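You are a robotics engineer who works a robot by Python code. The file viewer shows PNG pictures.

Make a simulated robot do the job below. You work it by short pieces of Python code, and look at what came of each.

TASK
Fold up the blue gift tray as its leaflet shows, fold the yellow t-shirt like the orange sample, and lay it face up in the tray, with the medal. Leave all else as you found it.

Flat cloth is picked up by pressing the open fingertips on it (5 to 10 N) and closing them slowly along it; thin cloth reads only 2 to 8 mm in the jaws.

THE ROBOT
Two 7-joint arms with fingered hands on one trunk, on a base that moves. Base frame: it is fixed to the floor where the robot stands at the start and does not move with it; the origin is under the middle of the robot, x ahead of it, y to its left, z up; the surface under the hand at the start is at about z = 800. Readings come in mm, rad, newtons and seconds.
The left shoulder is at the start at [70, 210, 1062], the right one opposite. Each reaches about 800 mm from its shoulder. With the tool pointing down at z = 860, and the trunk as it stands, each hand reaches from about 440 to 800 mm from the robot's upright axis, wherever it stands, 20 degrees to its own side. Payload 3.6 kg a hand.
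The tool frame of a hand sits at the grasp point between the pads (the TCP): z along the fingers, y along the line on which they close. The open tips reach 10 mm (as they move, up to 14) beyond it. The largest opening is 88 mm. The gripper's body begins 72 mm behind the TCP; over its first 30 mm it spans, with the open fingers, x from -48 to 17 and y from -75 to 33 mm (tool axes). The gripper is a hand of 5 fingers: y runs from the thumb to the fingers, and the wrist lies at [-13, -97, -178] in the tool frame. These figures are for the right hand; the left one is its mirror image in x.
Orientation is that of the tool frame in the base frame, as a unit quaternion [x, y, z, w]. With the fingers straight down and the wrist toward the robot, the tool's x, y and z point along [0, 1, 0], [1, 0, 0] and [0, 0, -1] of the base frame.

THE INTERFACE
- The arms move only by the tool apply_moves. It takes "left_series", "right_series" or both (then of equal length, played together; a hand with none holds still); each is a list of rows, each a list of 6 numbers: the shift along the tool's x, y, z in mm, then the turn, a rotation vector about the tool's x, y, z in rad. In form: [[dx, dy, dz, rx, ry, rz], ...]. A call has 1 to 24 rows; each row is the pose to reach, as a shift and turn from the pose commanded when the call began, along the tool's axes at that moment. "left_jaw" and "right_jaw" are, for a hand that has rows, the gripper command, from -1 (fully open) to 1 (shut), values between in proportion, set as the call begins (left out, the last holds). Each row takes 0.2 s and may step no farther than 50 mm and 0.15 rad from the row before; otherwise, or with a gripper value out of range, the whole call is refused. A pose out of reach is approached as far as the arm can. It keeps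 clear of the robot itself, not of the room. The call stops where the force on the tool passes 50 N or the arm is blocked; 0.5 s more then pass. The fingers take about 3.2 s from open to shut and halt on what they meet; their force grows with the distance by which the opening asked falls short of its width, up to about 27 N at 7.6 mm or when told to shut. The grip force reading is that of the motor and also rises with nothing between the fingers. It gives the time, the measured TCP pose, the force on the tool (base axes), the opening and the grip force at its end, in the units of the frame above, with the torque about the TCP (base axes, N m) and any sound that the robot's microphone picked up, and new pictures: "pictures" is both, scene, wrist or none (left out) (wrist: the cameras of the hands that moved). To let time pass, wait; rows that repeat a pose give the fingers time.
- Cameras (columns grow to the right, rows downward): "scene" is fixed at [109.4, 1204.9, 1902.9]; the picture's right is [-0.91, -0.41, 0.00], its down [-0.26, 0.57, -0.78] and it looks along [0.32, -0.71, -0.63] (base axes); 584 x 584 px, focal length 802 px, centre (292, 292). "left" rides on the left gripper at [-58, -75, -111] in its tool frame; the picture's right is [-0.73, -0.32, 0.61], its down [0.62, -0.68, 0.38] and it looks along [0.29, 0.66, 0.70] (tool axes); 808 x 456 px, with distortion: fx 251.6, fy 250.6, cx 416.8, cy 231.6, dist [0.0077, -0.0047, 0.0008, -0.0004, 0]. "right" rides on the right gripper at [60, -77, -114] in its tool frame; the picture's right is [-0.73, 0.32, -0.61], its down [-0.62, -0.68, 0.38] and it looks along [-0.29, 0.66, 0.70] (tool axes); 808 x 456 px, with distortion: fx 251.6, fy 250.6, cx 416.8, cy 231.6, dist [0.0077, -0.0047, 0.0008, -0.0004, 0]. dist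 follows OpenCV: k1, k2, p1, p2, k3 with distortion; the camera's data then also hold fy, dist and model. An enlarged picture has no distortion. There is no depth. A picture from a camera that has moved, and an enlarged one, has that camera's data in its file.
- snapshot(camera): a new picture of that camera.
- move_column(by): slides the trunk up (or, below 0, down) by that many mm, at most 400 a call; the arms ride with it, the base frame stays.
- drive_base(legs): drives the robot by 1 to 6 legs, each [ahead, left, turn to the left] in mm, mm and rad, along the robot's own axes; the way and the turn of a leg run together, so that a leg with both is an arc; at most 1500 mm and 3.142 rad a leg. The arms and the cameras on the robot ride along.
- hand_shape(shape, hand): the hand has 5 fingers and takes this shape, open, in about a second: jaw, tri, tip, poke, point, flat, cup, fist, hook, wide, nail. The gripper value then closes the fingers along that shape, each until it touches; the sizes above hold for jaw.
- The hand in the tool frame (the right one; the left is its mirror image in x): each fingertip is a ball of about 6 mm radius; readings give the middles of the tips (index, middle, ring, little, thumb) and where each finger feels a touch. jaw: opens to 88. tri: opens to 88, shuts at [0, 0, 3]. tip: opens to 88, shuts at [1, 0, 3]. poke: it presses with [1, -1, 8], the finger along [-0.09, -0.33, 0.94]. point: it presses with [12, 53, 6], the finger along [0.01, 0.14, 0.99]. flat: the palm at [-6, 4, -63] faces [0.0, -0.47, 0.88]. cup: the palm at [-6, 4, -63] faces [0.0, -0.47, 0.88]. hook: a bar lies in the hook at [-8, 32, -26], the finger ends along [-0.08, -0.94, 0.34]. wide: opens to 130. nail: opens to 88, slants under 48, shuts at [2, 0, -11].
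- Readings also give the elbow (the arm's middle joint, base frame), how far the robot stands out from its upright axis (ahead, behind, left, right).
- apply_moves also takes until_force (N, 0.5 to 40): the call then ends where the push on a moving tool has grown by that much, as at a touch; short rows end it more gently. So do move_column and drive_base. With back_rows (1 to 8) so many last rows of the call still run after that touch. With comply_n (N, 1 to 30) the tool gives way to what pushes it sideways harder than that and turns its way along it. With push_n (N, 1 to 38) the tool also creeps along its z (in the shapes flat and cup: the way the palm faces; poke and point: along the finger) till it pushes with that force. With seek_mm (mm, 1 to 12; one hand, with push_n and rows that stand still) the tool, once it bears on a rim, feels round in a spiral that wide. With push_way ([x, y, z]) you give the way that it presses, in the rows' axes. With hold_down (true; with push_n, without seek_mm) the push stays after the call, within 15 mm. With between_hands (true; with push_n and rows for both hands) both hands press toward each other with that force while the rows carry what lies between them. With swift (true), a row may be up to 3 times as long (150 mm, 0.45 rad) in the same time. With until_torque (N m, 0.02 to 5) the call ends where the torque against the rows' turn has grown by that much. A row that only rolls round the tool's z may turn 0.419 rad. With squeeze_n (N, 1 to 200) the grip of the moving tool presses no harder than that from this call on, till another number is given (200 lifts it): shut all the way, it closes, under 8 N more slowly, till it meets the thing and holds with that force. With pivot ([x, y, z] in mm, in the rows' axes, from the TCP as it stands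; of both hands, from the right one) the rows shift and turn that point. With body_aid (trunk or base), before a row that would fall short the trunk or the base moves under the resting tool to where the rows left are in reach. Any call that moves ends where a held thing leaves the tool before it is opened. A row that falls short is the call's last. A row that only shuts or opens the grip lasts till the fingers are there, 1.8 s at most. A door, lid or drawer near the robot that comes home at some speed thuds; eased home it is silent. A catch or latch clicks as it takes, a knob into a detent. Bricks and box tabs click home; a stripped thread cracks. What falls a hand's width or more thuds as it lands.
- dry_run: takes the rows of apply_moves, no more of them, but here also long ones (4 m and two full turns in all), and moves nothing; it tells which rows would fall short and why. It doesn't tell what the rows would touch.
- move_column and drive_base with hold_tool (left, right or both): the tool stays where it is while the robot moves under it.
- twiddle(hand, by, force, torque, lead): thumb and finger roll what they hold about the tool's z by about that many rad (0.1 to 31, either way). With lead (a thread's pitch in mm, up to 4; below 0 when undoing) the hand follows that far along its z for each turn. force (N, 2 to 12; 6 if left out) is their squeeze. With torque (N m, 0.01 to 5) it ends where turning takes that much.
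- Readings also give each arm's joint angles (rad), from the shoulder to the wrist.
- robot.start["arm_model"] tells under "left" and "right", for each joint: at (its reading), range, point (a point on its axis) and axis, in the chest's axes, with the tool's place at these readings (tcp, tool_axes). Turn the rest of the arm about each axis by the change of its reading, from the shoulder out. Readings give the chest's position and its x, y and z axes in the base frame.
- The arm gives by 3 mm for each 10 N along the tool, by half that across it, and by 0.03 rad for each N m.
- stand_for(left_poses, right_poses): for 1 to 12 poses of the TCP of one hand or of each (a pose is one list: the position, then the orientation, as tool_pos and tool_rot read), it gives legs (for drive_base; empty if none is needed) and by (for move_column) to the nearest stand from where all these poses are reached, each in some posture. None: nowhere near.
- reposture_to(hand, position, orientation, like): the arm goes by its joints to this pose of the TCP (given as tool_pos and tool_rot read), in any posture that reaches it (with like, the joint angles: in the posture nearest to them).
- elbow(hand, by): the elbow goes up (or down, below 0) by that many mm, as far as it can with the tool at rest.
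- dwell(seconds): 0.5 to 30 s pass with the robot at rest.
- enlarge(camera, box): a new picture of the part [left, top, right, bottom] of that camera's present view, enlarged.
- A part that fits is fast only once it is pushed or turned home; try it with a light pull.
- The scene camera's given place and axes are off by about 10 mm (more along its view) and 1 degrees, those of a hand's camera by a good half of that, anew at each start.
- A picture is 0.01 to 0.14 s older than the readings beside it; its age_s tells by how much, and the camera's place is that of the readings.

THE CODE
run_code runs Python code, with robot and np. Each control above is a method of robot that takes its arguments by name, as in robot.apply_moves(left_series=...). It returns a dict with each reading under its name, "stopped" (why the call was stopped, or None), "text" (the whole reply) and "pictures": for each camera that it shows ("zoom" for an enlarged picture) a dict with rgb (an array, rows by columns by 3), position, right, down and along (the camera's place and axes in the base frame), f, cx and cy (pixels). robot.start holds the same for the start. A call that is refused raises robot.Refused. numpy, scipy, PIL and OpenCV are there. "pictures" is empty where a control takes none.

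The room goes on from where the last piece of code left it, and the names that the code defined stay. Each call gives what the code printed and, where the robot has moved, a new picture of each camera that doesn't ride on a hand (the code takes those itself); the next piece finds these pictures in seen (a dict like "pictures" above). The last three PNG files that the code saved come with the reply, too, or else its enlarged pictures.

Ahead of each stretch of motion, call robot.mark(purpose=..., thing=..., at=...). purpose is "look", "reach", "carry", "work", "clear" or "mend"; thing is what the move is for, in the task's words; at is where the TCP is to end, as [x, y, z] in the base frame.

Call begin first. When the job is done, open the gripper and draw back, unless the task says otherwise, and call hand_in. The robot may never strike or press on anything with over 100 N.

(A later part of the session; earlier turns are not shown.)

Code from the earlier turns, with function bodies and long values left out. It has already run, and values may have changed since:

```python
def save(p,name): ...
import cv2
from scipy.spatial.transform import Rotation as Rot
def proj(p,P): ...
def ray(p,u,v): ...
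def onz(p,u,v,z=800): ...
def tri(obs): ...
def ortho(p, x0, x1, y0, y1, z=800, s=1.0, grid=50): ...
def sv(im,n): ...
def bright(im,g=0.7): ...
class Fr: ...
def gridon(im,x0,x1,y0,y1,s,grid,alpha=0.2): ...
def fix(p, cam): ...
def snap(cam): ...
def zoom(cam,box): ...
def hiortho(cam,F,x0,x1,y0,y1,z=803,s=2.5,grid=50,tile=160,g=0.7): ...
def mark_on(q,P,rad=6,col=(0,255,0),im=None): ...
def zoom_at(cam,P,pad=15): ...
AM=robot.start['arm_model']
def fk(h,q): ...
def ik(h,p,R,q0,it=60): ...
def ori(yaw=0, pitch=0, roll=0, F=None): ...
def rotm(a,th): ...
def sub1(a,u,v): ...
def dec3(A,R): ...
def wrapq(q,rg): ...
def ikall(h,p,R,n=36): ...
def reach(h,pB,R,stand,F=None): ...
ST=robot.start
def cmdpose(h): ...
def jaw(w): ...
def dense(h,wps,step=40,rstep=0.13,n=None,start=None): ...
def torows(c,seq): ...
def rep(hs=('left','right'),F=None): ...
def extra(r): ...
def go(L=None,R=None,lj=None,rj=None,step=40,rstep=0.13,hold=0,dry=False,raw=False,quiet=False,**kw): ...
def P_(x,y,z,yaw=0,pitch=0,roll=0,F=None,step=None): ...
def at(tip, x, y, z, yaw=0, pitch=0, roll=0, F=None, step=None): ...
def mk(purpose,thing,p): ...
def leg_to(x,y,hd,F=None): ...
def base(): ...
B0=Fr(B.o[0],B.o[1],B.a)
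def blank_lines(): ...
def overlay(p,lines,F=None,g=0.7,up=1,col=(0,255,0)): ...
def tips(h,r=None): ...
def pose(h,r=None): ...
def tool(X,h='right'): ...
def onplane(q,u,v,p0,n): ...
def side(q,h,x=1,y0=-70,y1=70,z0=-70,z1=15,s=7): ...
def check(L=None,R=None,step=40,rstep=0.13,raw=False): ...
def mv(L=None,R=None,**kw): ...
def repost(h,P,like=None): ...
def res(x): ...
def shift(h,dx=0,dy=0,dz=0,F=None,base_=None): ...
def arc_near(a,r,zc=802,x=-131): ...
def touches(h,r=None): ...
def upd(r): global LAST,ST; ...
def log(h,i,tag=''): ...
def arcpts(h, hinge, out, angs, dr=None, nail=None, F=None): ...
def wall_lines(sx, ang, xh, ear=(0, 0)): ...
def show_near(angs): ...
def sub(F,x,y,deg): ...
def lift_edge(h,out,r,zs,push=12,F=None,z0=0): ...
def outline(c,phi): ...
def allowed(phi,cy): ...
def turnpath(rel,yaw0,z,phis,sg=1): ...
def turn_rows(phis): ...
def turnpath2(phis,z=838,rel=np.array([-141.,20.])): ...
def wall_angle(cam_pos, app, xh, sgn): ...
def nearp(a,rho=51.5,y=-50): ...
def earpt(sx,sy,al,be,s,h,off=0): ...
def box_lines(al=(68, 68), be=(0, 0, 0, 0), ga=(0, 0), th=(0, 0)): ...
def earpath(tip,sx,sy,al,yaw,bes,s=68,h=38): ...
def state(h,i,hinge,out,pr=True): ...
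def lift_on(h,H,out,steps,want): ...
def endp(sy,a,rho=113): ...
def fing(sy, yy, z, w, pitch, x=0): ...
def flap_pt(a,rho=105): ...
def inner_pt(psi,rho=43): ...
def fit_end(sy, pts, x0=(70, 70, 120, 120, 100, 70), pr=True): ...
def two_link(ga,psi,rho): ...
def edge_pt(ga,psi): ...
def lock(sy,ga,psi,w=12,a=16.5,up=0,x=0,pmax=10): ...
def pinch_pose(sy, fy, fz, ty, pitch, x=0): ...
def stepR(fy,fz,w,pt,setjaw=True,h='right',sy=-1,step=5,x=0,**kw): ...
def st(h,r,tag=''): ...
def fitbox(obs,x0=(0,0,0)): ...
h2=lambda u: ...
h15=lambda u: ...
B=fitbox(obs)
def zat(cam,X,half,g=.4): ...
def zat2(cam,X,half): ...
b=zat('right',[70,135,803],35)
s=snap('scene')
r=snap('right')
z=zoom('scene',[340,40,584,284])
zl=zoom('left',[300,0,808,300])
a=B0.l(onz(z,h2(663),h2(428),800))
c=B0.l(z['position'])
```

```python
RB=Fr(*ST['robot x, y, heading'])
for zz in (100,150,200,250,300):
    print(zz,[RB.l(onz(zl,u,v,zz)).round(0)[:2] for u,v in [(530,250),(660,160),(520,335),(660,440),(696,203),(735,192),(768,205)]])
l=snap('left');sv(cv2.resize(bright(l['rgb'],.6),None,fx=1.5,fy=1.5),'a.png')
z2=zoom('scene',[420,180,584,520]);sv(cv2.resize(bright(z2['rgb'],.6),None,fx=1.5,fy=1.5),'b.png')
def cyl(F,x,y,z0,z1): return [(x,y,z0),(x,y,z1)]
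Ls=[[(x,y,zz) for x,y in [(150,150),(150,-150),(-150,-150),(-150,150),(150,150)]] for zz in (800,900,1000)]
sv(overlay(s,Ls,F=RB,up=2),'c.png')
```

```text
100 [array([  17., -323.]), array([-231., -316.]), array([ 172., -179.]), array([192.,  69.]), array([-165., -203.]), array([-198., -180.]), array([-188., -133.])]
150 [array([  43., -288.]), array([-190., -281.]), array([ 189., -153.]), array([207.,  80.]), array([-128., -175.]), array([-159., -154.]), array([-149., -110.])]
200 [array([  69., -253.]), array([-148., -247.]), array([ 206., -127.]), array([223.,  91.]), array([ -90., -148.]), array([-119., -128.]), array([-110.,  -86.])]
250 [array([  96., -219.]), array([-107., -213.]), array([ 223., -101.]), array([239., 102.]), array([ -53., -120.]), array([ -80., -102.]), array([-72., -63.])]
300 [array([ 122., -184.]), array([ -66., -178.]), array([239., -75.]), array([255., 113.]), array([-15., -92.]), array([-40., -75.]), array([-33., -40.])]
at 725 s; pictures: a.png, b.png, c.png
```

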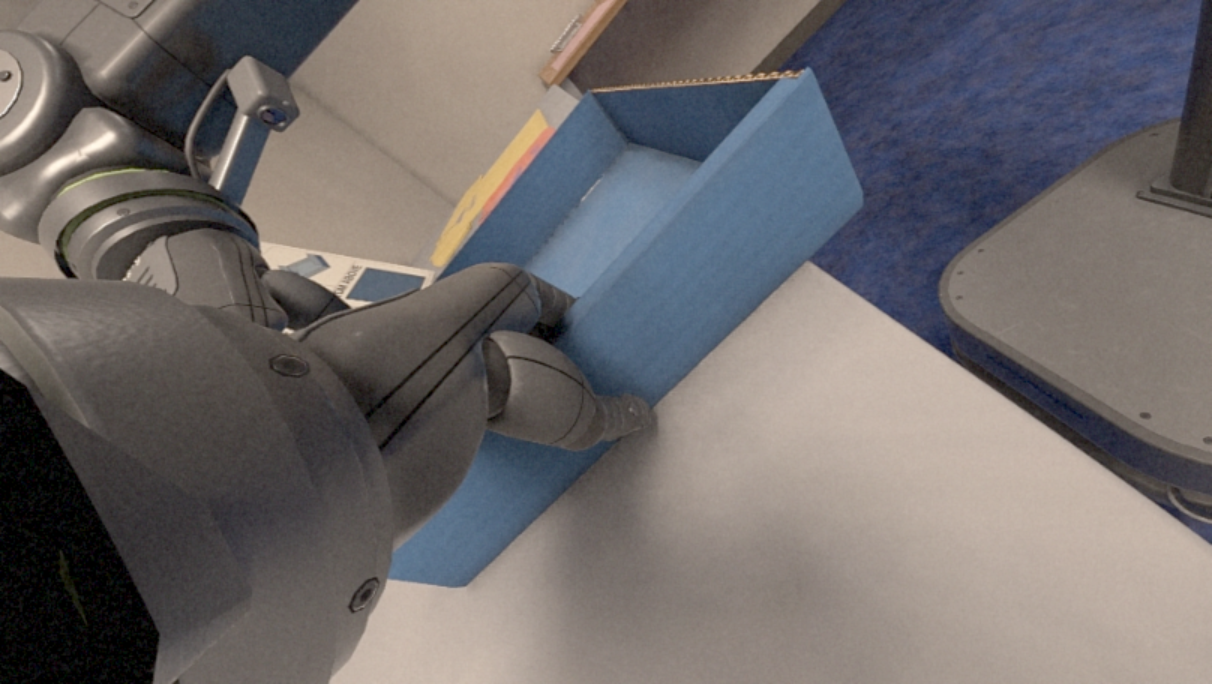

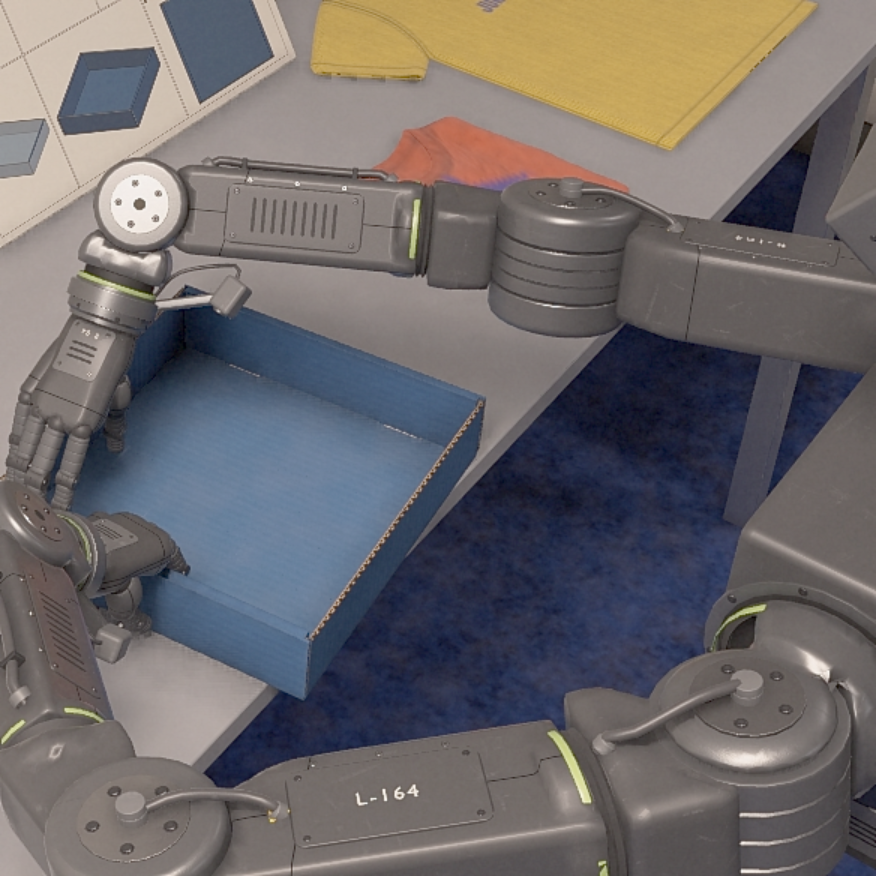

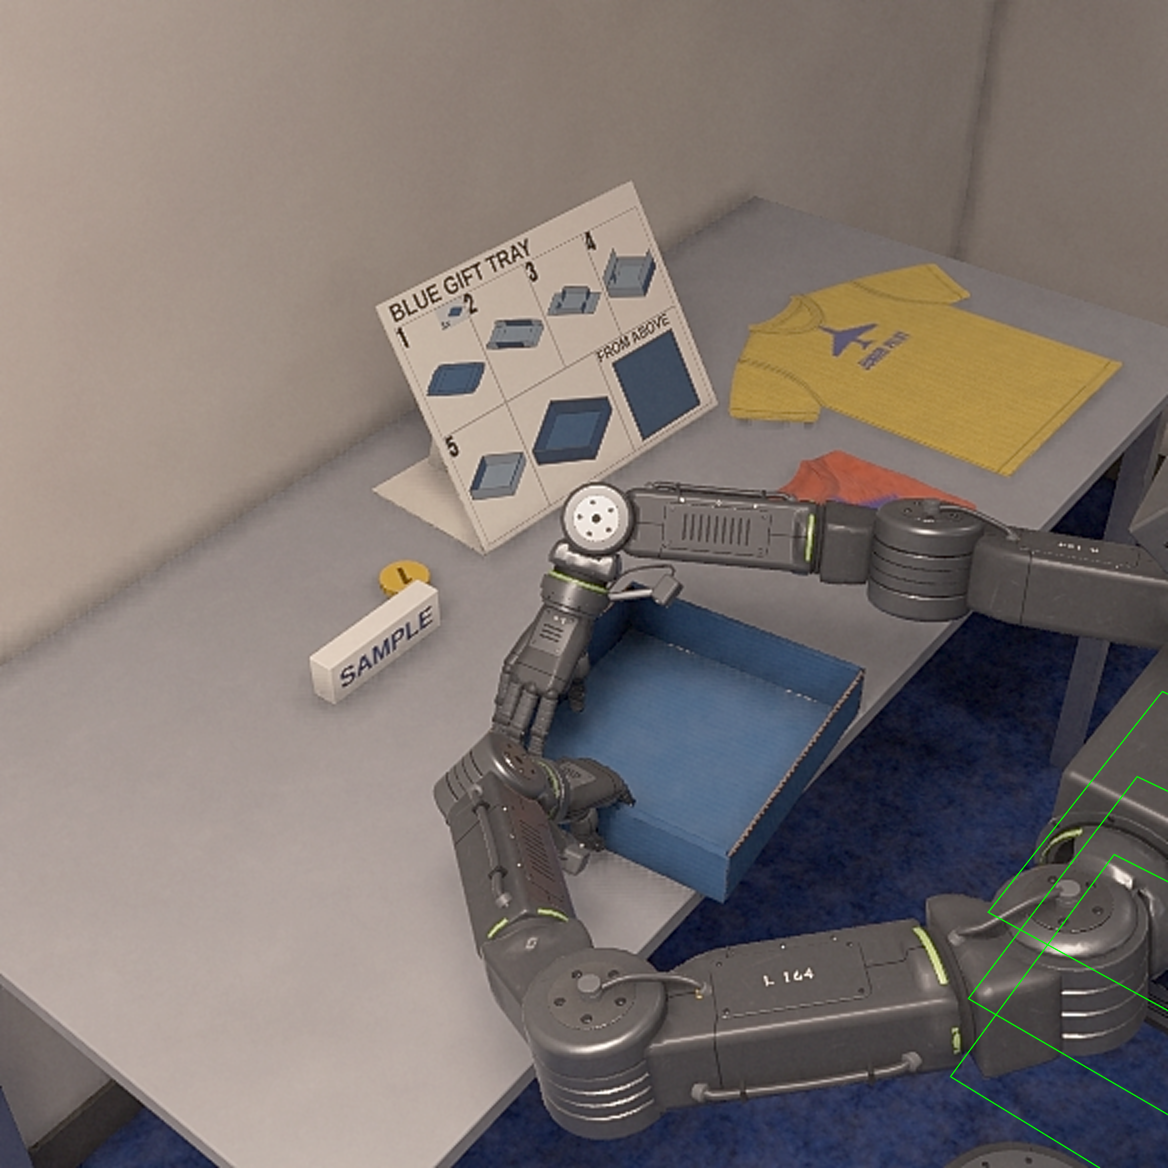

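```python
Bn=sub(B0,-45,50,0)
def remap(P,F0,F1):
    return (F1.w(F0.l(P[0])),Rot.from_rotvec([0,0,F1.a-F0.a])*P[1])
pl=pose('left');pl1=remap(pl,B,Bn)
mk('clear','blue gift tray',shift('right',0,0,40))
go(R=[shift('right',0,-2,20),shift('right',0,-8,45)],L=[pl,pl],raw=True,lj=1,quiet=True)
mk('carry','blue gift tray',pl1)
Rt=P_(-170,-150,960,80,0,F=B0)
print(check(L=[pl1],R=[Rt],step=30))
r=go(L=[pl]*2+dense('left',[pl1],n=9),R=dense('right',[Rt],n=11),raw=True,quiet=True);st('left',r)
B=Bn
mk('clear','blue gift tray',shift('left',0,0,110))
go(L=[shift('left',0,-4,0),shift('left',0,-8,2)],raw=True,lj=jaw(50),quiet=True)
mv(L=[shift('left',0,-3,35),shift('left',-10,0,80),P_(-150,220,960,-100,0,F=B0)],step=30)
sv(hiortho('scene',B0,-220,360,-1030,-250,z=803,s=1.5,tile=200),'a.png')
z=zoom('scene',[200,240,440,460]);sv(overlay(z,box_lines(al=(89,89),be=(90,90,90,90),ga=(90,90),th=(180,180)),g=.55,up=1.5),'b.png')
```

```text
(True, 'every row is in reach')
 mid [ 69.4 121.1 815.5] th [ 63.5 139.1 816. ] w 12.6 g 27.1 F [ 0.4  0.4 -0.2] None []
  > left joints allow a turn about the tool's z of: [0.349, -3.142]
L tcp [-105.9  170.6  959.7] y [-0.18 -0.98  0.  ] z [ 0.01 -0.   -1.  ] F [ 0.6  0.8 -0.2] w 50.7 g 0.1 q [ 1.75  0.91 -1.59  1.66  2.23 -1.31 -1.02]
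at 732 s; pictures: scene, a.png, b.png
```

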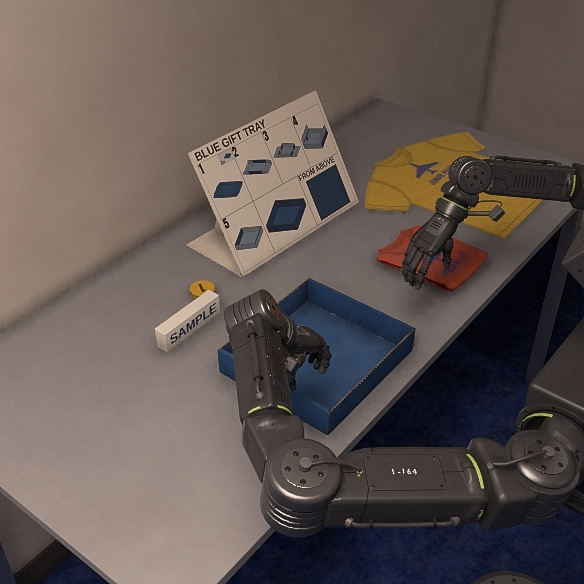

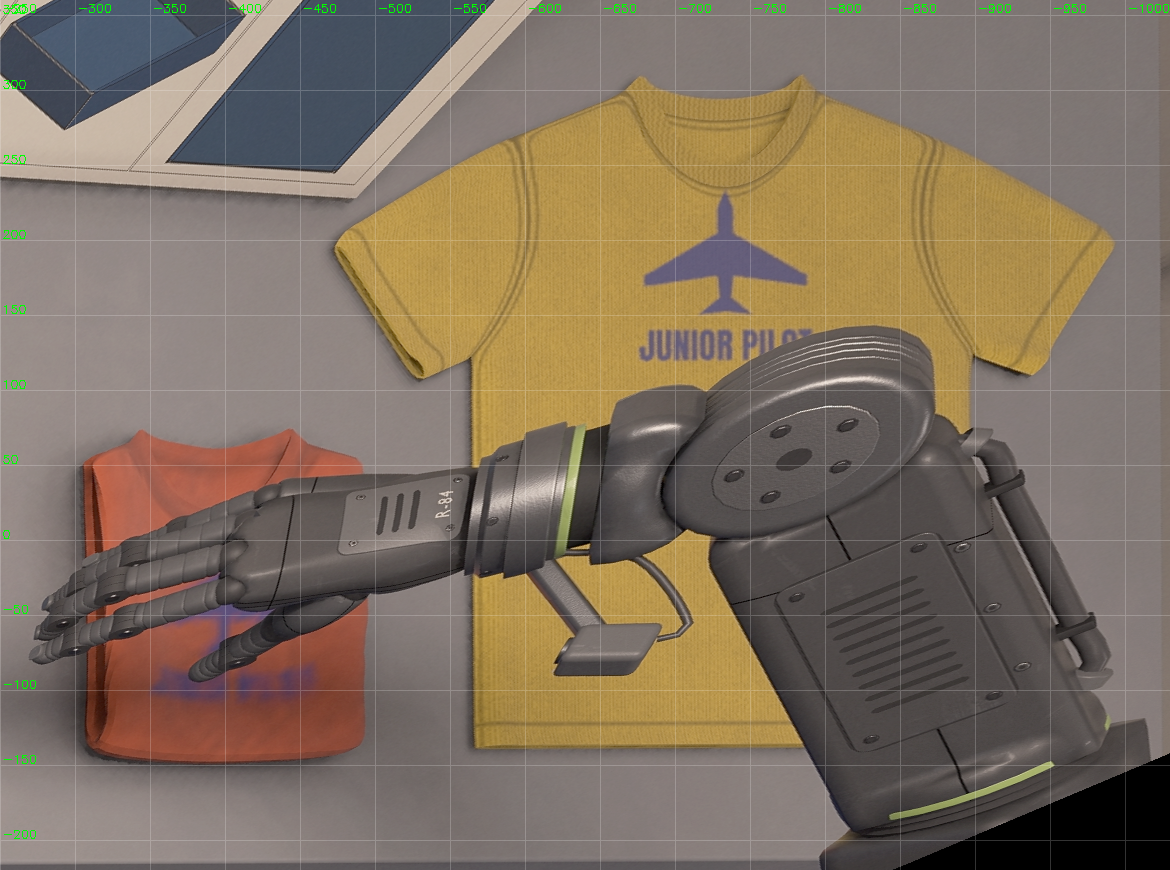

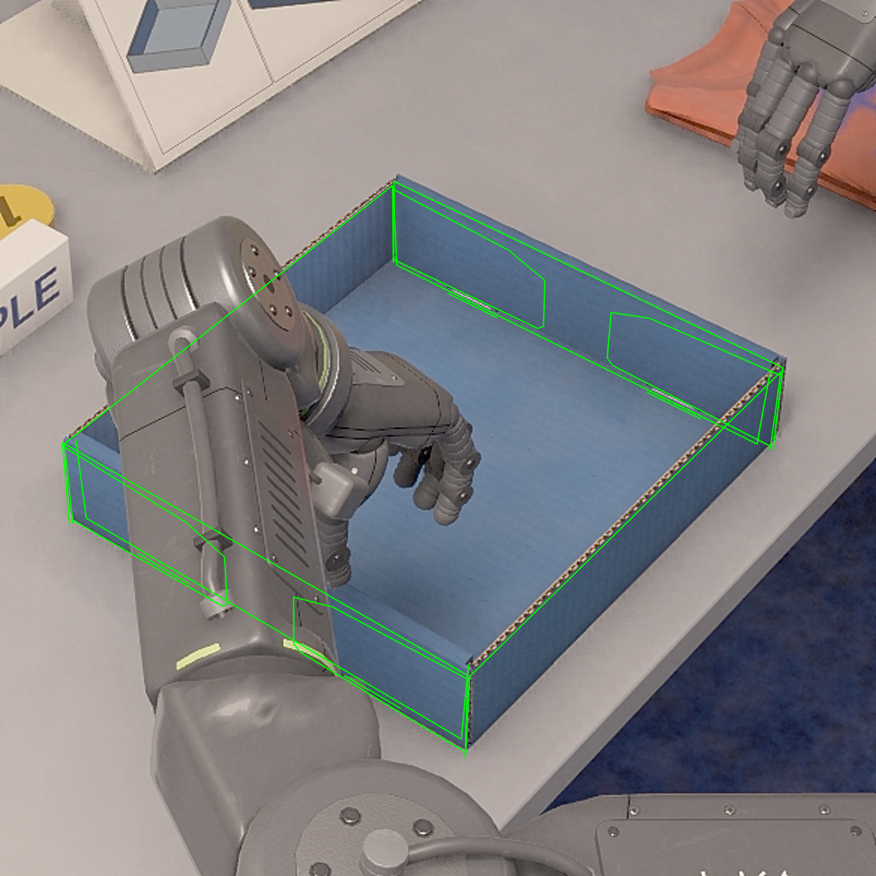

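```python
def zbox(cam,P,m=6):
    p=snap(cam);u=proj(p,np.asarray(P));lo=u.min(0)-m;hi=u.max(0)+m;H,Wd=p['rgb'].shape[:2]
    return zoom(cam,[max(lo[0],0),max(lo[1],0),min(hi[0],Wd),min(hi[1],H)])
zs=zbox('left',B0.w(np.array([[-150,-300,800],[75,-300,800],[75,-490,825],[-150,-490,825]])));sv(bright(zs['rgb'],.6),'a.png')
z=zoom('scene',[360,180,420,240]);sv(bright(z['rgb'],.6),'b.png')
z=zoom('scene',[372,215,492,300]);sv(cv2.resize(bright(z['rgb'],.6),None,fx=1.5,fy=1.5),'c.png')
import time,itertools
def margin(h,pB,R,stand,F=B0,n=18):
    C=Fr(*F.w([stand[0],stand[1],0])[:2],F.a+np.radians(stand[2]))
    p=C.l(F.w(pB))-[0,0,stand[3]];o,d=ikall(h,p,C.R.T@R.as_matrix(),n);sg=1 if h=='left' else -1
    c=[x[0] for x in o if x[1][5]<0 and x[2][1]*sg>180 and x[2][2]+stand[3]>900]
    return (max(c) if c else -1),d
t=time.time();print(margin('right',[252,-637,806],ori(90,0,0,B0),[-400,-740,40,1064]),time.time()-t)
```

```text
(np.float64(0.5998399485863968), np.float64(500.26805585712464)) 0.008098602294921875
at 732 s; pictures: a.png, b.png, c.png
```

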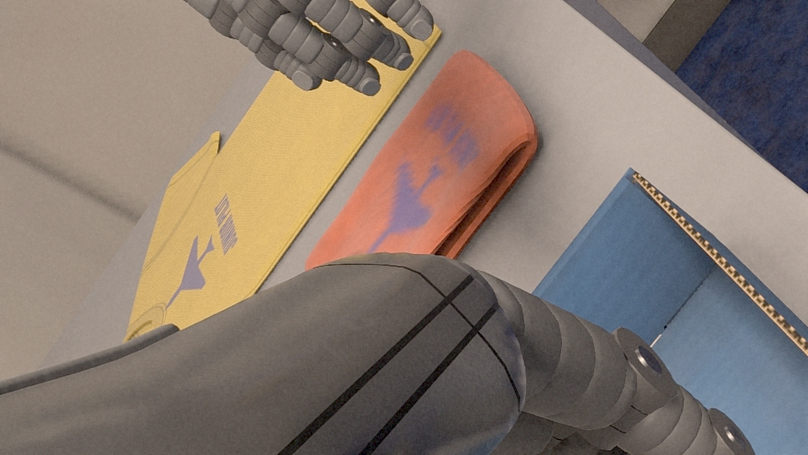

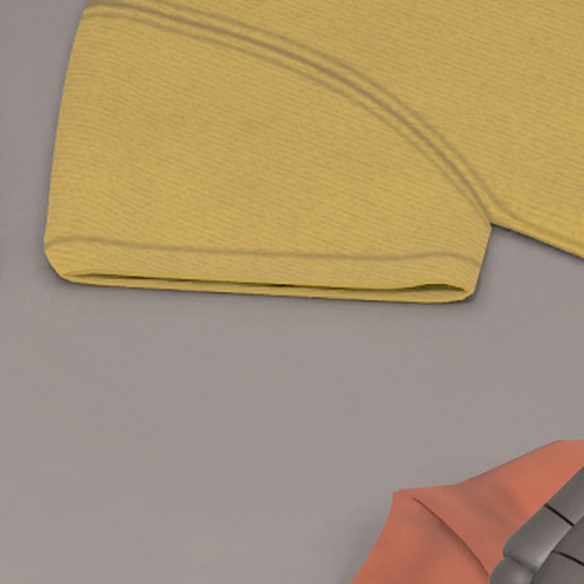

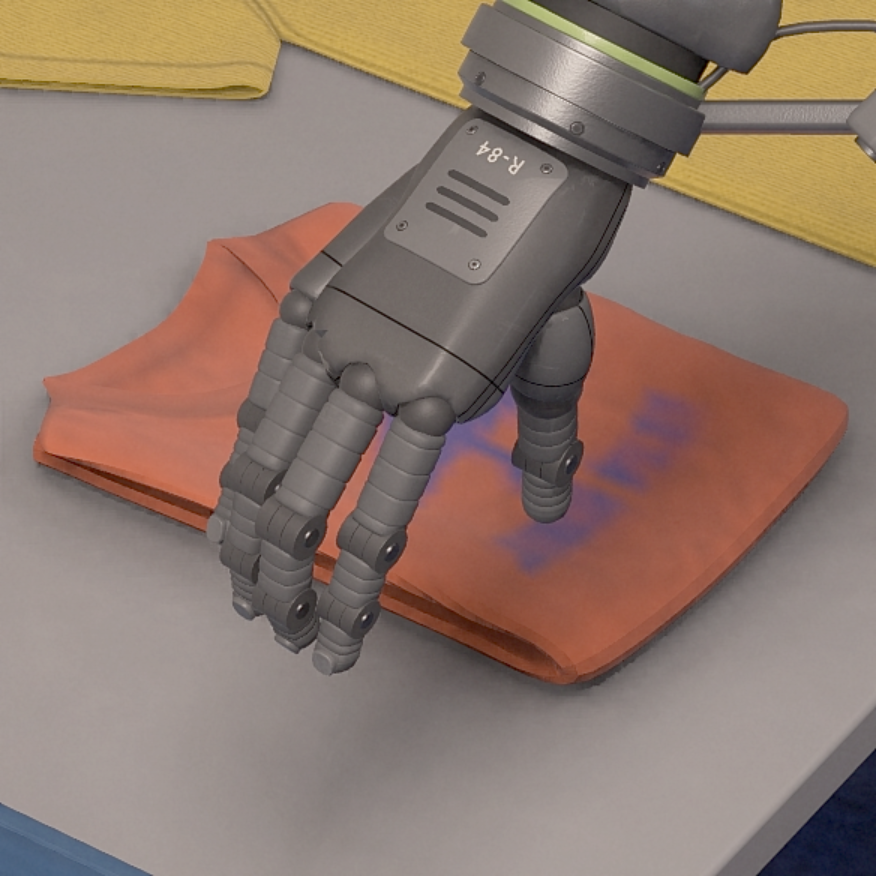

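```python
keys=[]
for y,z in [(-620,806),(-640,1010),(-840,806),(-835,1010)]:
    keys+=[('right',[255,y,z],ori(90,0,0,B0)),('left',[-118,y,z],ori(-90,0,0,B0))]
def legclear(bx,by,th):
    C=Fr(bx,by,np.radians(th));d=[]
    for x,y in [(-195,-960),(-145,-960),(-195,-1010)]:
        p=np.abs(C.l([x,y,0])[:2])-[190,190];d.append(np.linalg.norm(np.maximum(p,0))+min(p.max(),0)-80)
    return min(d)
res=[]
for bx,by,th,cz in itertools.product([-460,-420,-380],[-820,-760,-700,-640],[20,35,50,65],[1064,1130]):
    lc=legclear(bx,by,th)
    if lc<40: continue
    m=[margin(h,p,R,[bx,by,th,cz],n=12) for h,p,R in keys]
    res.append((round(min(x[0] for x in m),2),round(max(x[1] for x in m)),round(min(x[1] for x in m)),bx,by,th,cz,round(lc)))
for r_ in sorted(res,reverse=True)[:16]: print(r_)
```

```text
(-1, 631, 373, -460, -700, 20, 1130, 65)
(-1, 622, 388, -460, -640, 20, 1130, 121)
(-1, 621, 375, -460, -700, 20, 1064, 65)
(-1, 616, 386, -460, -640, 20, 1064, 121)
(-1, 598, 424, -460, -760, 35, 1130, 46)
(-1, 594, 439, -460, -640, 35, 1130, 144)
(-1, 593, 516, -460, -640, 65, 1130, 105)
(-1, 593, 335, -420, -700, 20, 1130, 51)
(-1, 587, 438, -460, -640, 35, 1064, 144)
(-1, 587, 429, -460, -760, 35, 1064, 46)
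(-1, 586, 517, -460, -640, 65, 1064, 105)
(-1, 584, 351, -420, -640, 20, 1130, 108)
(-1, 583, 484, -460, -640, 50, 1130, 139)
(-1, 583, 427, -460, -700, 35, 1130, 95)
(-1, 583, 336, -420, -700, 20, 1064, 51)
(-1, 578, 349, -420, -640, 20, 1064, 108)
at 732 s; pictures: none, as the robot has not moved
```

```python
for stand in ([-420,-700,35,1064],[-420,-700,35,1130],[-420,-660,50,1130]):
    print(stand)
    for h,p,R in keys: print(h,p,reach(h,p,R,stand,B0))
print(np.array(AM['left']['range']).round(2))
```

```text
[-420, -700, 35, 1064]
right [255, -620, 806] d531 | w+1 m0.51 q[ 1.7  0.9 -2.1  1.2 -0.8  0.8  2.1] e[ 276. -437.    9.] | w-1 m0.51 q[ 1.5  0.9 -1.8  1.2  2.2 -0.9 -1. ] e[ 270. -442.  -14.]
left [-118, -620, 806] d390 | w+1 m0.58 q[ 1.7  0.2 -1.9  1.9 -1.2  0.7  2.4] e[373. 239.  20.] | w-1 m0.59 q[ 1.5  0.2 -1.8  1.9  1.8 -0.8 -0.6] e[372. 250. -18.]
right [255, -640, 1010] d535 | w+1 m0.25 q[-0.9  2.3  0.7  1.1 -0.5  1.1  2.1] e[ 249. -424.  127.] | w-1 m0.24 q[ 2.2  0.9 -2.2  1.1  2.5 -1.2 -0.9] e[ 250. -435.  106.]
left [-118, -640, 1010] d403 | w+1 m0.57 q[ 2.2  0.2 -1.8  1.9 -0.5  0.8  2.3] e[318. 234. 177.] | w-1 m0.41 q[ 2.1  0.2 -1.7  1.9  2.5 -0.9 -0.7] e[338. 240. 145.]
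right [255, -840, 806] d528 | w+1 m0.30 q[ 1.9  1.3 -2.3  1.2 -0.7  1.1  1.7] e[ 162. -504.   11.] | w-1 m0.30 q[ 1.9  1.3 -2.3  1.2  2.5 -1.1 -1.5] e[ 162. -504.   11.]
left [-118, -840, 806] d463
right [255, -835, 1010] d535 | w+1 m0.13 q[-0.4  2.3 -0.2  1.1  0.   1.3  1.5] e[ 179. -441.  171.] | w-1 m0.08 q[-0.5  2.5 -0.4  1.1 -2.8 -1.3 -1.8] e[ 206. -408.  191.]
left [-118, -835, 1010] d470
[-420, -700, 35, 1130]
right [255, -620, 806] d545 | w+1 m0.61 q[ 1.5  0.9 -2.   1.1 -0.7  0.8  2. ] e[ 285. -426.  -31.] | w-1 m0.57 q[ 1.3  0.9 -1.7  1.1  2.2 -0.8 -1.1] e[ 278. -430.  -51.]
left [-118, -620, 806] d408 | w+1 m0.57 q[ 1.5  0.2 -2.   1.8 -1.3  0.7  2.4] e[372. 235. -35.] | w-1 m0.61 q[ 1.4  0.2 -1.8  1.8  1.7 -0.8 -0.7] e[364. 247. -71.]
right [255, -640, 1010] d524 | w+1 m0.37 q[ 2.1  0.9 -2.2  1.2 -0.7  1.   2.2] e[ 251. -445.   78.] | w-1 m0.37 q[ 2.1  0.9 -2.2  1.2  2.4 -1.  -1. ] e[ 251. -445.   78.]
left [-118, -640, 1010] d388 | w+1 m0.56 q[ 2.   0.2 -1.8  1.9 -0.7  0.7  2.4] e[344. 231. 133.] | w-1 m0.56 q[ 1.9  0.2 -1.7  1.9  2.2 -0.9 -0.6] e[359. 238.  96.]
right [255, -840, 806] d542 | w+1 m0.41 q[ 1.4  1.3 -1.9  1.1 -0.6  1.   1.6] e[ 176. -498.  -26.] | w-1 m0.36 q[ 1.4  1.3 -1.9  1.1  2.5 -1.  -1.6] e[ 176. -498.  -26.]
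left [-118, -840, 806] d479
right [255, -835, 1010] d524 | w+1 m0.27 q[-0.5  2.3 -0.2  1.2  0.1  1.1  1.4] e[ 187. -451.  151.] | w-1 m0.20 q[-0.5  2.   0.2  1.2  2.7 -1.2 -1.4] e[ 156. -490.   95.]
left [-118, -835, 1010] d457
[-420, -660, 50, 1130]
right [255, -620, 806] d505 | w+1 m0.62 q[ 1.1  1.4 -1.5  1.3 -0.9  0.8  2. ] e[ 134. -510.  -34.] | w-1 m0.62 q[ 1.1  1.4 -1.5  1.3  2.2 -0.8 -1.2] e[ 134. -510.  -34.]
left [-118, -620, 806] d459
right [255, -640, 1010] d486 | w+1 m0.47 q[-0.2  2.1 -0.3  1.4 -0.4  0.9  1.9] e[ 116. -484.  133.] | w-1 m0.34 q[-0.   1.8 -0.1  1.4  2.4 -1.1 -1. ] e[  99. -507.   79.]
left [-118, -640, 1010] d441
right [255, -840, 806] d540 | w+1 m0.41 q[-0.1  1.7 -0.9  1.1 -0.   1.   1.1] e[  89. -517.   28.] | w-1 m0.32 q[ 1.7  1.7 -2.2  1.1  2.5 -1.1 -1.7] e[  43. -517.  -22.]
left [-118, -840, 806] d530
right [255, -835, 1010] d521 | w+1 m0.17 q[ 0.1  2.1 -0.9  1.2 -0.   1.2  1.4] e[  63. -481.  147.] | w-1 m0.10 q[-0.3  2.3 -1.1  1.2 -2.7 -1.3 -2.1] e[ 129. -455.  177.]
left [-118, -835, 1010] d510
[[-1.15  2.97]
 [-0.4   2.57]
 [-2.57  2.57]
 [ 0.03  2.51]
 [-2.86  2.86]
 [-1.41  1.41]
 [-3.    3.  ]]
at 732 s; pictures: none, as the robot has not moved
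```

```python
s=snap('scene');l=snap('left');r=snap('right')
sv(cv2.resize(bright(l['rgb'],.6),None,fx=1.5,fy=1.5),'a.png');sv(cv2.resize(bright(r['rgb'],.6),None,fx=1.5,fy=1.5),'b.png')
a=B0.l(onz(s,358.5,202,800));b=B0.l(onz(s,241.5,277,800));print('bottom corners',a.round(0),b.round(0))
c=B0.l(s['position'])
for (u,v),yy in (((316.5,91),a[1]),((187.5,152),b[1])):
    d=B0.l(onz(s,u,v,800))-c;t=(yy-c[1])/d[1];print('top corner',(c+t*d).round(0))
```

```text
bottom corners [ 231. -489.  800.] [258. -68. 800.]
top corner [ 370. -489. 1064.]
top corner [ 394.  -68. 1071.]
at 732 s; pictures: a.png, b.png
```

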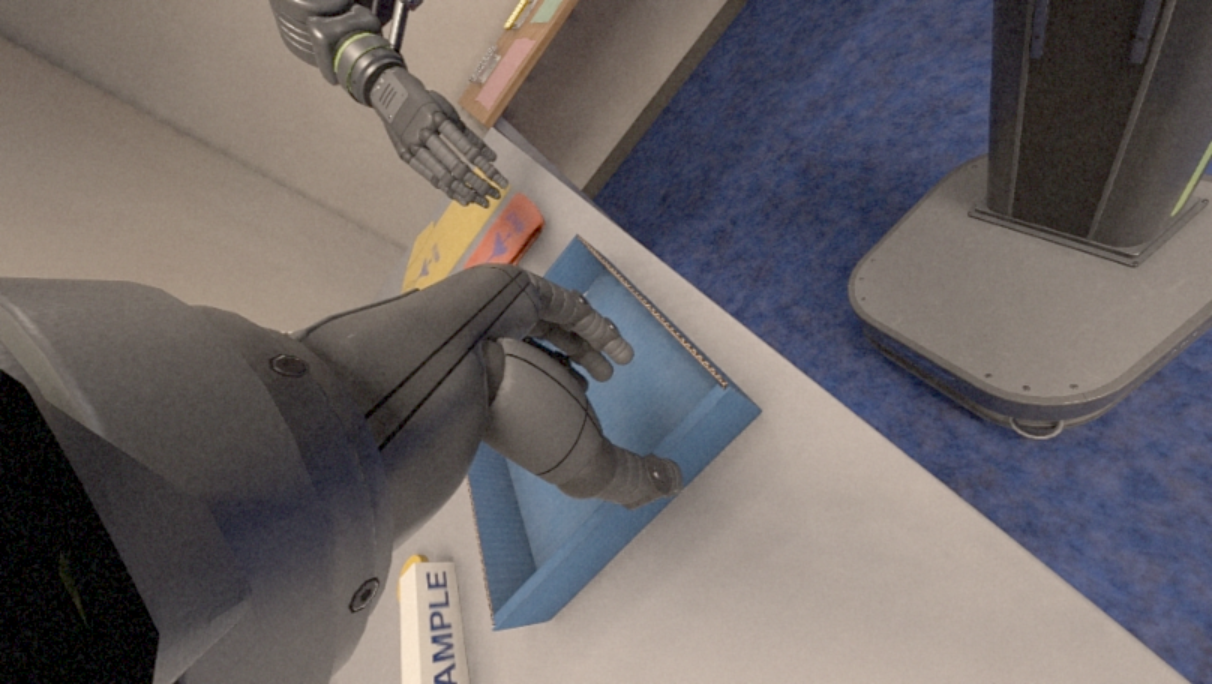

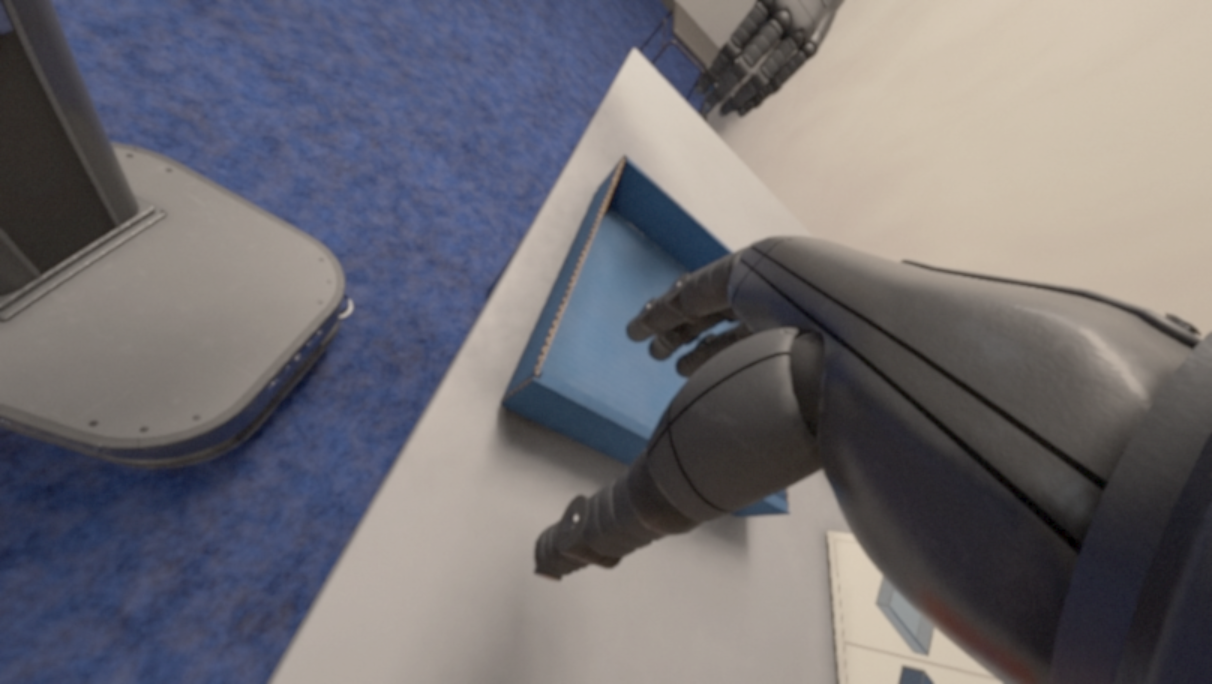

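```python
zq=zoom('left',[270,0,430,140]);sv(bright(zq['rgb'],.6),'a.png')
sv(cv2.resize(bright(zl['rgb'],.6)[:200,:355],None,fx=3,fy=3,interpolation=cv2.INTER_CUBIC),'b.png')
print(B0.l(zq['position']).round(0),B0.l(zl['position']).round(0))
```

```text
[-199.  318. 1081.] [-183.  310.  922.]
at 732 s; pictures: a.png, b.png
```

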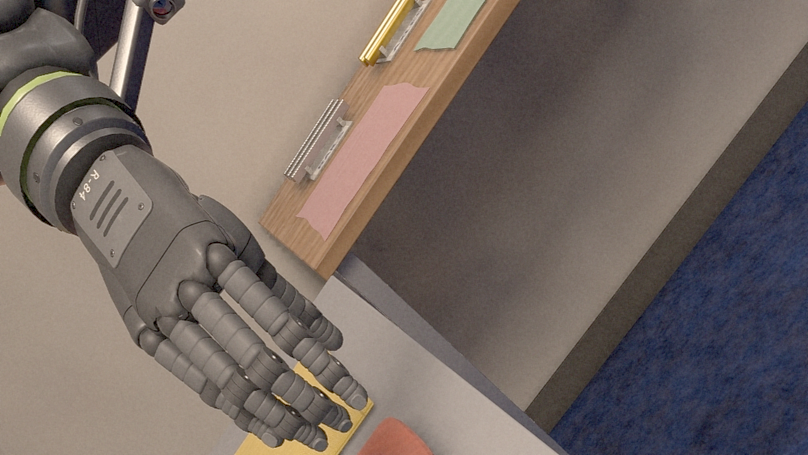

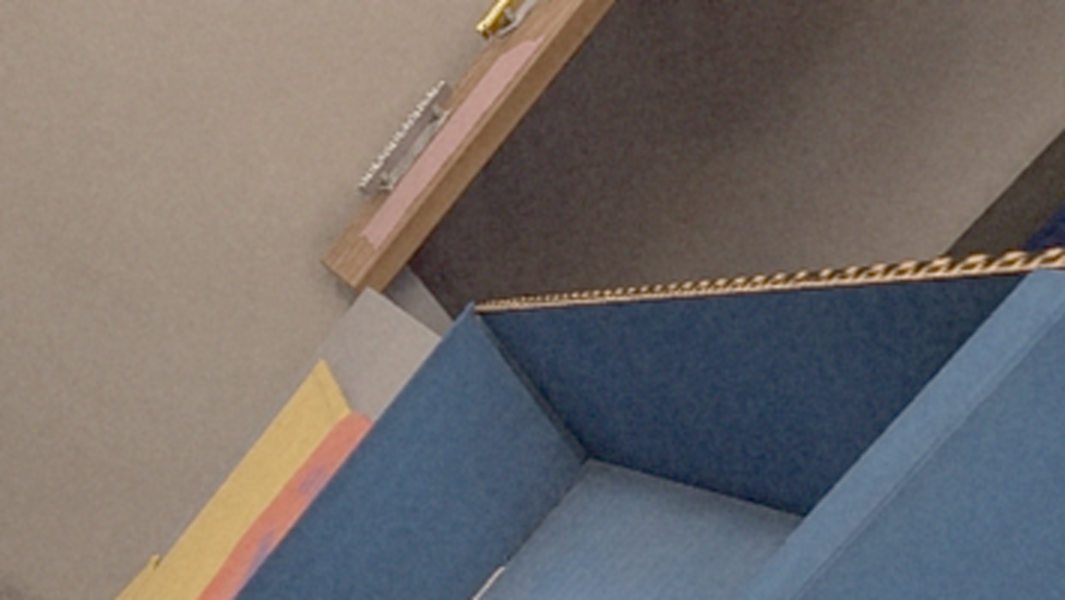

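```python
T=lambda t:B0.l(t[0] if isinstance(t,tuple) else t).round(0)
print('back corner',T(tri([(zq,261,223),(zl,107,87)])),'pink near',T(tri([(zq,325,240),(zl,126,83)])))
zd=T(tri([(zq,261,223),(zl,107,87)]))[2]
print('front edge',B0.l(onz(zq,318,271,zd)).round(0),B0.l(onz(zq,497,0,zd)).round(0))
def segd(P,a,b):
    t=np.clip((P-a)@(b-a)/((b-a)@(b-a)),0,1);return np.linalg.norm(P-a-t*(b-a))
def margin(h,pB,R,stand,F=B0,n=18,full=False):
    C=Fr(*F.w([stand[0],stand[1],0])[:2],F.a+np.radians(stand[2]))
    p=C.l(F.w(pB))-[0,0,stand[3]];Rm=C.R.T@R.as_matrix();o,d=ikall(h,p,Rm,n);sg=1 if h=='left' else -1
    w=p+Rm@np.array([13*sg,-97,-178.]);best=(-1,None)
    def boxd(X): return np.linalg.norm(np.maximum(np.abs(X-[-20,0,-10])-[130,150,110],0))
    S=np.array([70,210*sg,0.])
    for mg,q,e in o:
        if q[5]>0 or e[2]+stand[3]<900: continue
        cl=min([boxd(e+(w-e)*t) for t in (0,.33,.66,1)]+[boxd(S+(e-S)*.6)+15,boxd((w+p)/2)])-55
        sc=min(mg,cl/100,(q[3]-0.2)/1.2)
        if sc>best[0]: best=(sc,q,e,cl)
    return best if full else (best[0],d)
res=[];t=time.time()
for far in ('right','left'):
  for bx,by,th,cz in itertools.product([-520,-470,-420,-370],[-820,-760,-700] if far=='right' else [-640,-560,-480,-400],[0,15,30,45] if far=='right' else [-15,-30,-45,-60],[1130]):
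    lc=legclear(bx,by,th)
    if lc<40: continue
    near='left' if far=='right' else 'right';yw={'right':90,'left':-90}
    sc=9
    for y,z in [(-840,806),(-835,1010),(-620,806),(-640,1010)]:
        for h,x in ((near,-118),(far,252)):
            sc=min(sc,margin(h,[x,y,z],ori(yw[h],0,0,B0),[bx,by,th,cz],n=16)[0])
            if sc<0: break
        if sc<0: break
    res.append((round(sc,2),far,bx,by,th,cz,round(lc)))
for r_ in sorted(res,reverse=True)[:14]: print(r_)
print(time.time()-t)
```

```text
back corner [ -208. -1750.   797.] pink near [ -251. -1178.   798.]
front edge [ -208. -1106.   797.] [ -646. -1135.   797.]
(np.float64(0.32), 'left', -370, -640, -30, 1130, 42)
(np.float64(0.28), 'left', -370, -640, -45, 1130, 80)
(np.float64(0.23), 'left', -370, -560, -30, 1130, 96)
(np.float64(0.22), 'left', -370, -560, -45, 1130, 137)
(np.float64(0.19), 'left', -420, -640, -45, 1130, 115)
(np.float64(0.18), 'left', -420, -640, -30, 1130, 85)
(np.float64(0.17), 'left', -420, -560, -45, 1130, 172)
(np.float64(0.12), 'left', -370, -560, -60, 1130, 164)
(np.float64(0.11), 'right', -370, -700, 30, 1130, 43)
(np.float64(0.09), 'right', -420, -700, 30, 1130, 68)
(np.float64(0.09), 'left', -470, -640, -45, 1130, 151)
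(np.float64(0.08), 'left', -370, -640, -60, 1130, 95)
(np.float64(0.06), 'left', -370, -480, -45, 1130, 194)
(np.float64(0.05), 'left', -420, -560, -60, 1130, 189)
1.171677589416504
at 732 s; pictures: none, as the robot has not moved
```

```python
for stand in ([-375,-600,-35,1066],[-375,-600,-35,1130],[-375,-620,-38,1100],[-400,-610,-40,1100]):
    print(stand,round(legclear(*stand[:3])))
    C=Fr(*B0.w([stand[0],stand[1],0])[:2],B0.a+np.radians(stand[2]))
    for y,z in [(-820,809),(-825,970),(-640,809),(-635,970)]:
        for h,x,yw in (('right',-120,90),('left',252,-82)):
            b=margin(h,[x,y,z],ori(yw,0,0,B0),stand,n=36,full=True)
            print('  ',h,y,z,round(b[0],2),None if b[1] is None else (b[1].round(1),B0.l(C.w(b[2]+[0,0,stand[3]])).round(0),round(b[3])))
```

```text
[-375, -600, -35, 1066] 84
   right -820 809 0.46 (array([ 1.7,  0.6, -1.9,  2.1,  2.1, -0.9, -1.1]), array([ -321., -1095.,  1080.]), 156)
   left -820 809 0.69 (array([ 1.5,  0.7, -1.8,  1.2,  1.9, -0.7, -0.4]), array([ 108., -476., 1053.]), 157)
   right -825 970 0.32 (array([ 2. ,  0.7, -1.8,  2. ,  2.4, -1.1, -1. ]), array([ -348., -1087.,  1167.]), 152)
   left -825 970 0.47 (array([ 1.9,  0.6, -1.9,  1.2,  2.1, -0.9, -0.4]), array([  98., -478., 1144.]), 151)
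   right -640 809 0.42 (array([ 1.6,  0.1, -1.9,  2.1,  1.7, -0.7, -0.4]), array([ -199., -1002.,  1070.]), 107)
   left -640 809 0.65 (array([ 1.6,  1.2, -1.8,  1.6,  1.9, -0.8, -0.6]), array([  72., -322., 1058.]), 189)
   right -635 970 0.43 (array([ 2. ,  0.2, -1.6,  2.1,  2.2, -0.8, -0.5]), array([-226., -997., 1186.]), 97)
   left -635 970 0.41 (array([-0.7,  2.1,  0.7,  1.6,  2.3, -0.9, -0.7]), array([  53., -323., 1170.]), 180)
[-375, -600, -35, 1130] 84
   right -820 809 0.54 (array([ 1.5,  0.6, -2. ,  2. ,  2. , -0.8, -1.1]), array([ -313., -1090.,  1103.]), 153)
   left -820 809 0.75 (array([ 1.4,  0.6, -1.7,  1.1,  1.9, -0.7, -0.5]), array([ 103., -486., 1076.]), 152)
   right -825 970 0.42 (array([ 1.9,  0.7, -1.9,  2.1,  2.3, -1. , -1.1]), array([ -339., -1094.,  1198.]), 155)
   left -825 970 0.57 (array([ 1.8,  0.7, -1.9,  1.2,  2. , -0.8, -0.4]), array([ 105., -475., 1174.]), 155)
   right -640 809 0.51 (array([ 1.5,  0.1, -2. ,  2. ,  1.5, -0.6, -0.4]), array([-200., -997., 1084.]), 117)
   left -640 809 0.73 (array([ 1.3,  1.1, -1.6,  1.5,  1.9, -0.7, -0.7]), array([  73., -331., 1085.]), 185)
   right -635 970 0.39 (array([ 1.8,  0.2, -1.7,  2.1,  2. , -0.7, -0.4]), array([ -210., -1000.,  1206.]), 97)
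   left -635 970 0.51 (array([ 2. ,  1.2, -2.1,  1.6,  2.1, -0.9, -0.6]), array([  64., -313., 1172.]), 189)
[-375, -620, -38, 1100] 81
   right -820 809 0.52 (array([ 1.6,  0.5, -1.9,  2. ,  2. , -0.8, -1.1]), array([ -311., -1101.,  1089.]), 147)
   left -820 809 0.74 (array([ 1.5,  0.8, -1.8,  1.3,  1.8, -0.7, -0.4]), array([ 113., -477., 1068.]), 165)
   right -825 970 0.4 (array([ 1.9,  0.6, -1.8,  2.1,  2.4, -1. , -1. ]), array([ -337., -1100.,  1186.]), 145)
   left -825 970 0.53 (array([ 1.9,  0.8, -1.9,  1.4,  2. , -0.9, -0.4]), array([ 108., -472., 1161.]), 164)
   right -640 809 0.47 (array([ 1.4,  0.1, -1.8,  2. ,  1.5, -0.8, -0.4]), array([ -210., -1007.,  1035.]), 106)
   left -640 809 0.68 (array([ 1.3,  1.3, -1.6,  1.6,  1.9, -0.7, -0.7]), array([  67., -332., 1074.]), 194)
   right -635 970 0.46 (array([ 1.8,  0.1, -1.5,  2. ,  1.9, -0.9, -0.3]), array([ -208., -1007.,  1158.]), 80)
   left -635 970 0.54 (array([-0.6,  1.9,  0.5,  1.7,  2.3, -0.9, -0.7]), array([  50., -328., 1187.]), 190)
[-400, -610, -40, 1100] 112
   right -820 809 0.54 (array([ 1.5,  0.4, -1.9,  1.9,  2.1, -0.9, -1.1]), array([ -329., -1081.,  1085.]), 140)
   left -820 809 0.69 (array([ 1.4,  0.8, -1.7,  1.2,  1.9, -0.7, -0.5]), array([  92., -488., 1062.]), 164)
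   right -825 970 0.35 (array([ 1.9,  0.5, -1.8,  1.9,  2.4, -1.1, -1.1]), array([ -351., -1080.,  1183.]), 139)
   left -825 970 0.49 (array([ 1.8,  0.8, -1.9,  1.2,  2. , -0.9, -0.4]), array([  90., -483., 1154.]), 164)
   right -640 809 0.43 (array([ 1.2,  0. , -1.7,  1.9,  1.5, -1. , -0.5]), array([-252., -991., 1000.]), 103)
   left -640 809 0.64 (array([ 1.3,  1.3, -1.6,  1.5,  2. , -0.8, -0.8]), array([  53., -342., 1068.]), 193)
   right -635 970 0.43 (array([ 1.8,  0. , -1.6,  1.9,  2. , -0.9, -0.5]), array([-239., -993., 1156.]), 102)
   left -635 970 0.48 (array([-0.7,  1.9,  0.5,  1.5,  2.3, -0.9, -0.7]), array([  40., -337., 1180.]), 190)
at 732 s; pictures: none, as the robot has not moved
```

```python
leg=leg_to(-385,-610,-38,B0);print(np.round(leg,2))
RB=Fr(*ST['robot x, y, heading'])
pts={'Ltcp':RB.l(pose('left')[0]),'Lel':RB.l(ST['left_elbow']),'Rtcp':RB.l(pose('right')[0]),'Rel':RB.l(ST['right_elbow'])}
def along(leg,t):
    th=leg[2]*t;V=np.eye(2) if abs(th)<1e-6 else np.array([[np.sin(th),-(1-np.cos(th))],[1-np.cos(th),np.sin(th)]])/th
    d=V@(np.array(leg[:2])*t);p=RB.w([d[0],d[1],0]);return Fr(p[0],p[1],RB.a+th)
okk=True
for t in np.linspace(0,1,6):
    Ft=along(leg,t);b=B0.l(Ft.w([0,0,0]));o={k:B0.l(Ft.w(v)).round(0) for k,v in pts.items()}
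    print(b[:2].round(0),round(legclear(b[0],b[1],np.degrees(Ft.a-B0.a))),o)
    okk&=max(v[0] for v in o.values())<270
if okk:
    mk('reach','yellow t-shirt',B0.w([252,-640,810]))
    r=upd(robot.drive_base(legs=[leg]));print(r['stopped']);print(B0.l([*ST['robot x, y, heading'][:2],0]).round(0),np.degrees(ST['robot x, y, heading'][2]-B0.a));rep(F=B0)
    l=snap('left');r=snap('right');sv(bright(l['rgb'],.6),'a.png');sv(bright(r['rgb'],.6),'b.png')
```

```text
[ 467.51 -562.87   -0.65]
[-636.   64.] 789 {'Ltcp': array([-151.,  221.,  960.]), 'Lel': array([-353.,  495., 1105.]), 'Rtcp': array([-171., -150.,  960.]), 'Rel': array([-415., -412., 1098.])}
[-551.  -56.] 637 {'Ltcp': array([-50.,  37., 960.]), 'Lel': array([-215.,  335., 1105.]), 'Rtcp': array([-118., -328.,  960.]), 'Rel': array([-395., -556., 1098.])}
[-483. -185.] 483 {'Ltcp': array([  26., -159.,  960.]), 'Lel': array([ -98.,  159., 1105.]), 'Rtcp': array([ -89., -511.,  960.]), 'Rel': array([-393., -701., 1098.])}
[-432. -322.] 332 {'Ltcp': array([  77., -362.,  960.]), 'Lel': array([  -5.,  -31., 1105.]), 'Rtcp': array([ -83., -697.,  960.]), 'Rel': array([-410., -846., 1098.])}
[-399. -464.] 192 {'Ltcp': array([ 100., -571.,  960.]), 'Lel': array([  62., -232., 1105.]), 'Rtcp': array([-102., -881.,  960.]), 'Rel': array([-445., -987., 1098.])}
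[-385. -610.] 95 {'Ltcp': array([  96., -780.,  960.]), 'Lel': array([ 102., -439., 1105.]), 'Rtcp': array([ -145., -1062.,   960.]), 'Rel': array([ -499., -1122.,  1098.])}
None
[-392. -617.    0.] -39.16993756213612
L tcp [  87.1 -800.4  959. ] y [-0.75 -0.66 -0.  ] z [ 0. -0. -1.] F [ 0.5  0.6 -0.3] w 50.7 g 0.0 q [ 1.74  0.9  -1.59  1.66  2.23 -1.31 -1.02]
R tcp [ -158.9 -1077.3   959.9] y [ 0.75  0.66 -0.  ] z [-0.01 -0.   -1.  ] F [ 0.4 -0.8 -0.8] w 77.9 g 0.2 q [ 1.76  1.12 -1.58  1.84  2.11 -1.21 -0.74]
at 737 s; pictures: scene, a.png, b.png
```

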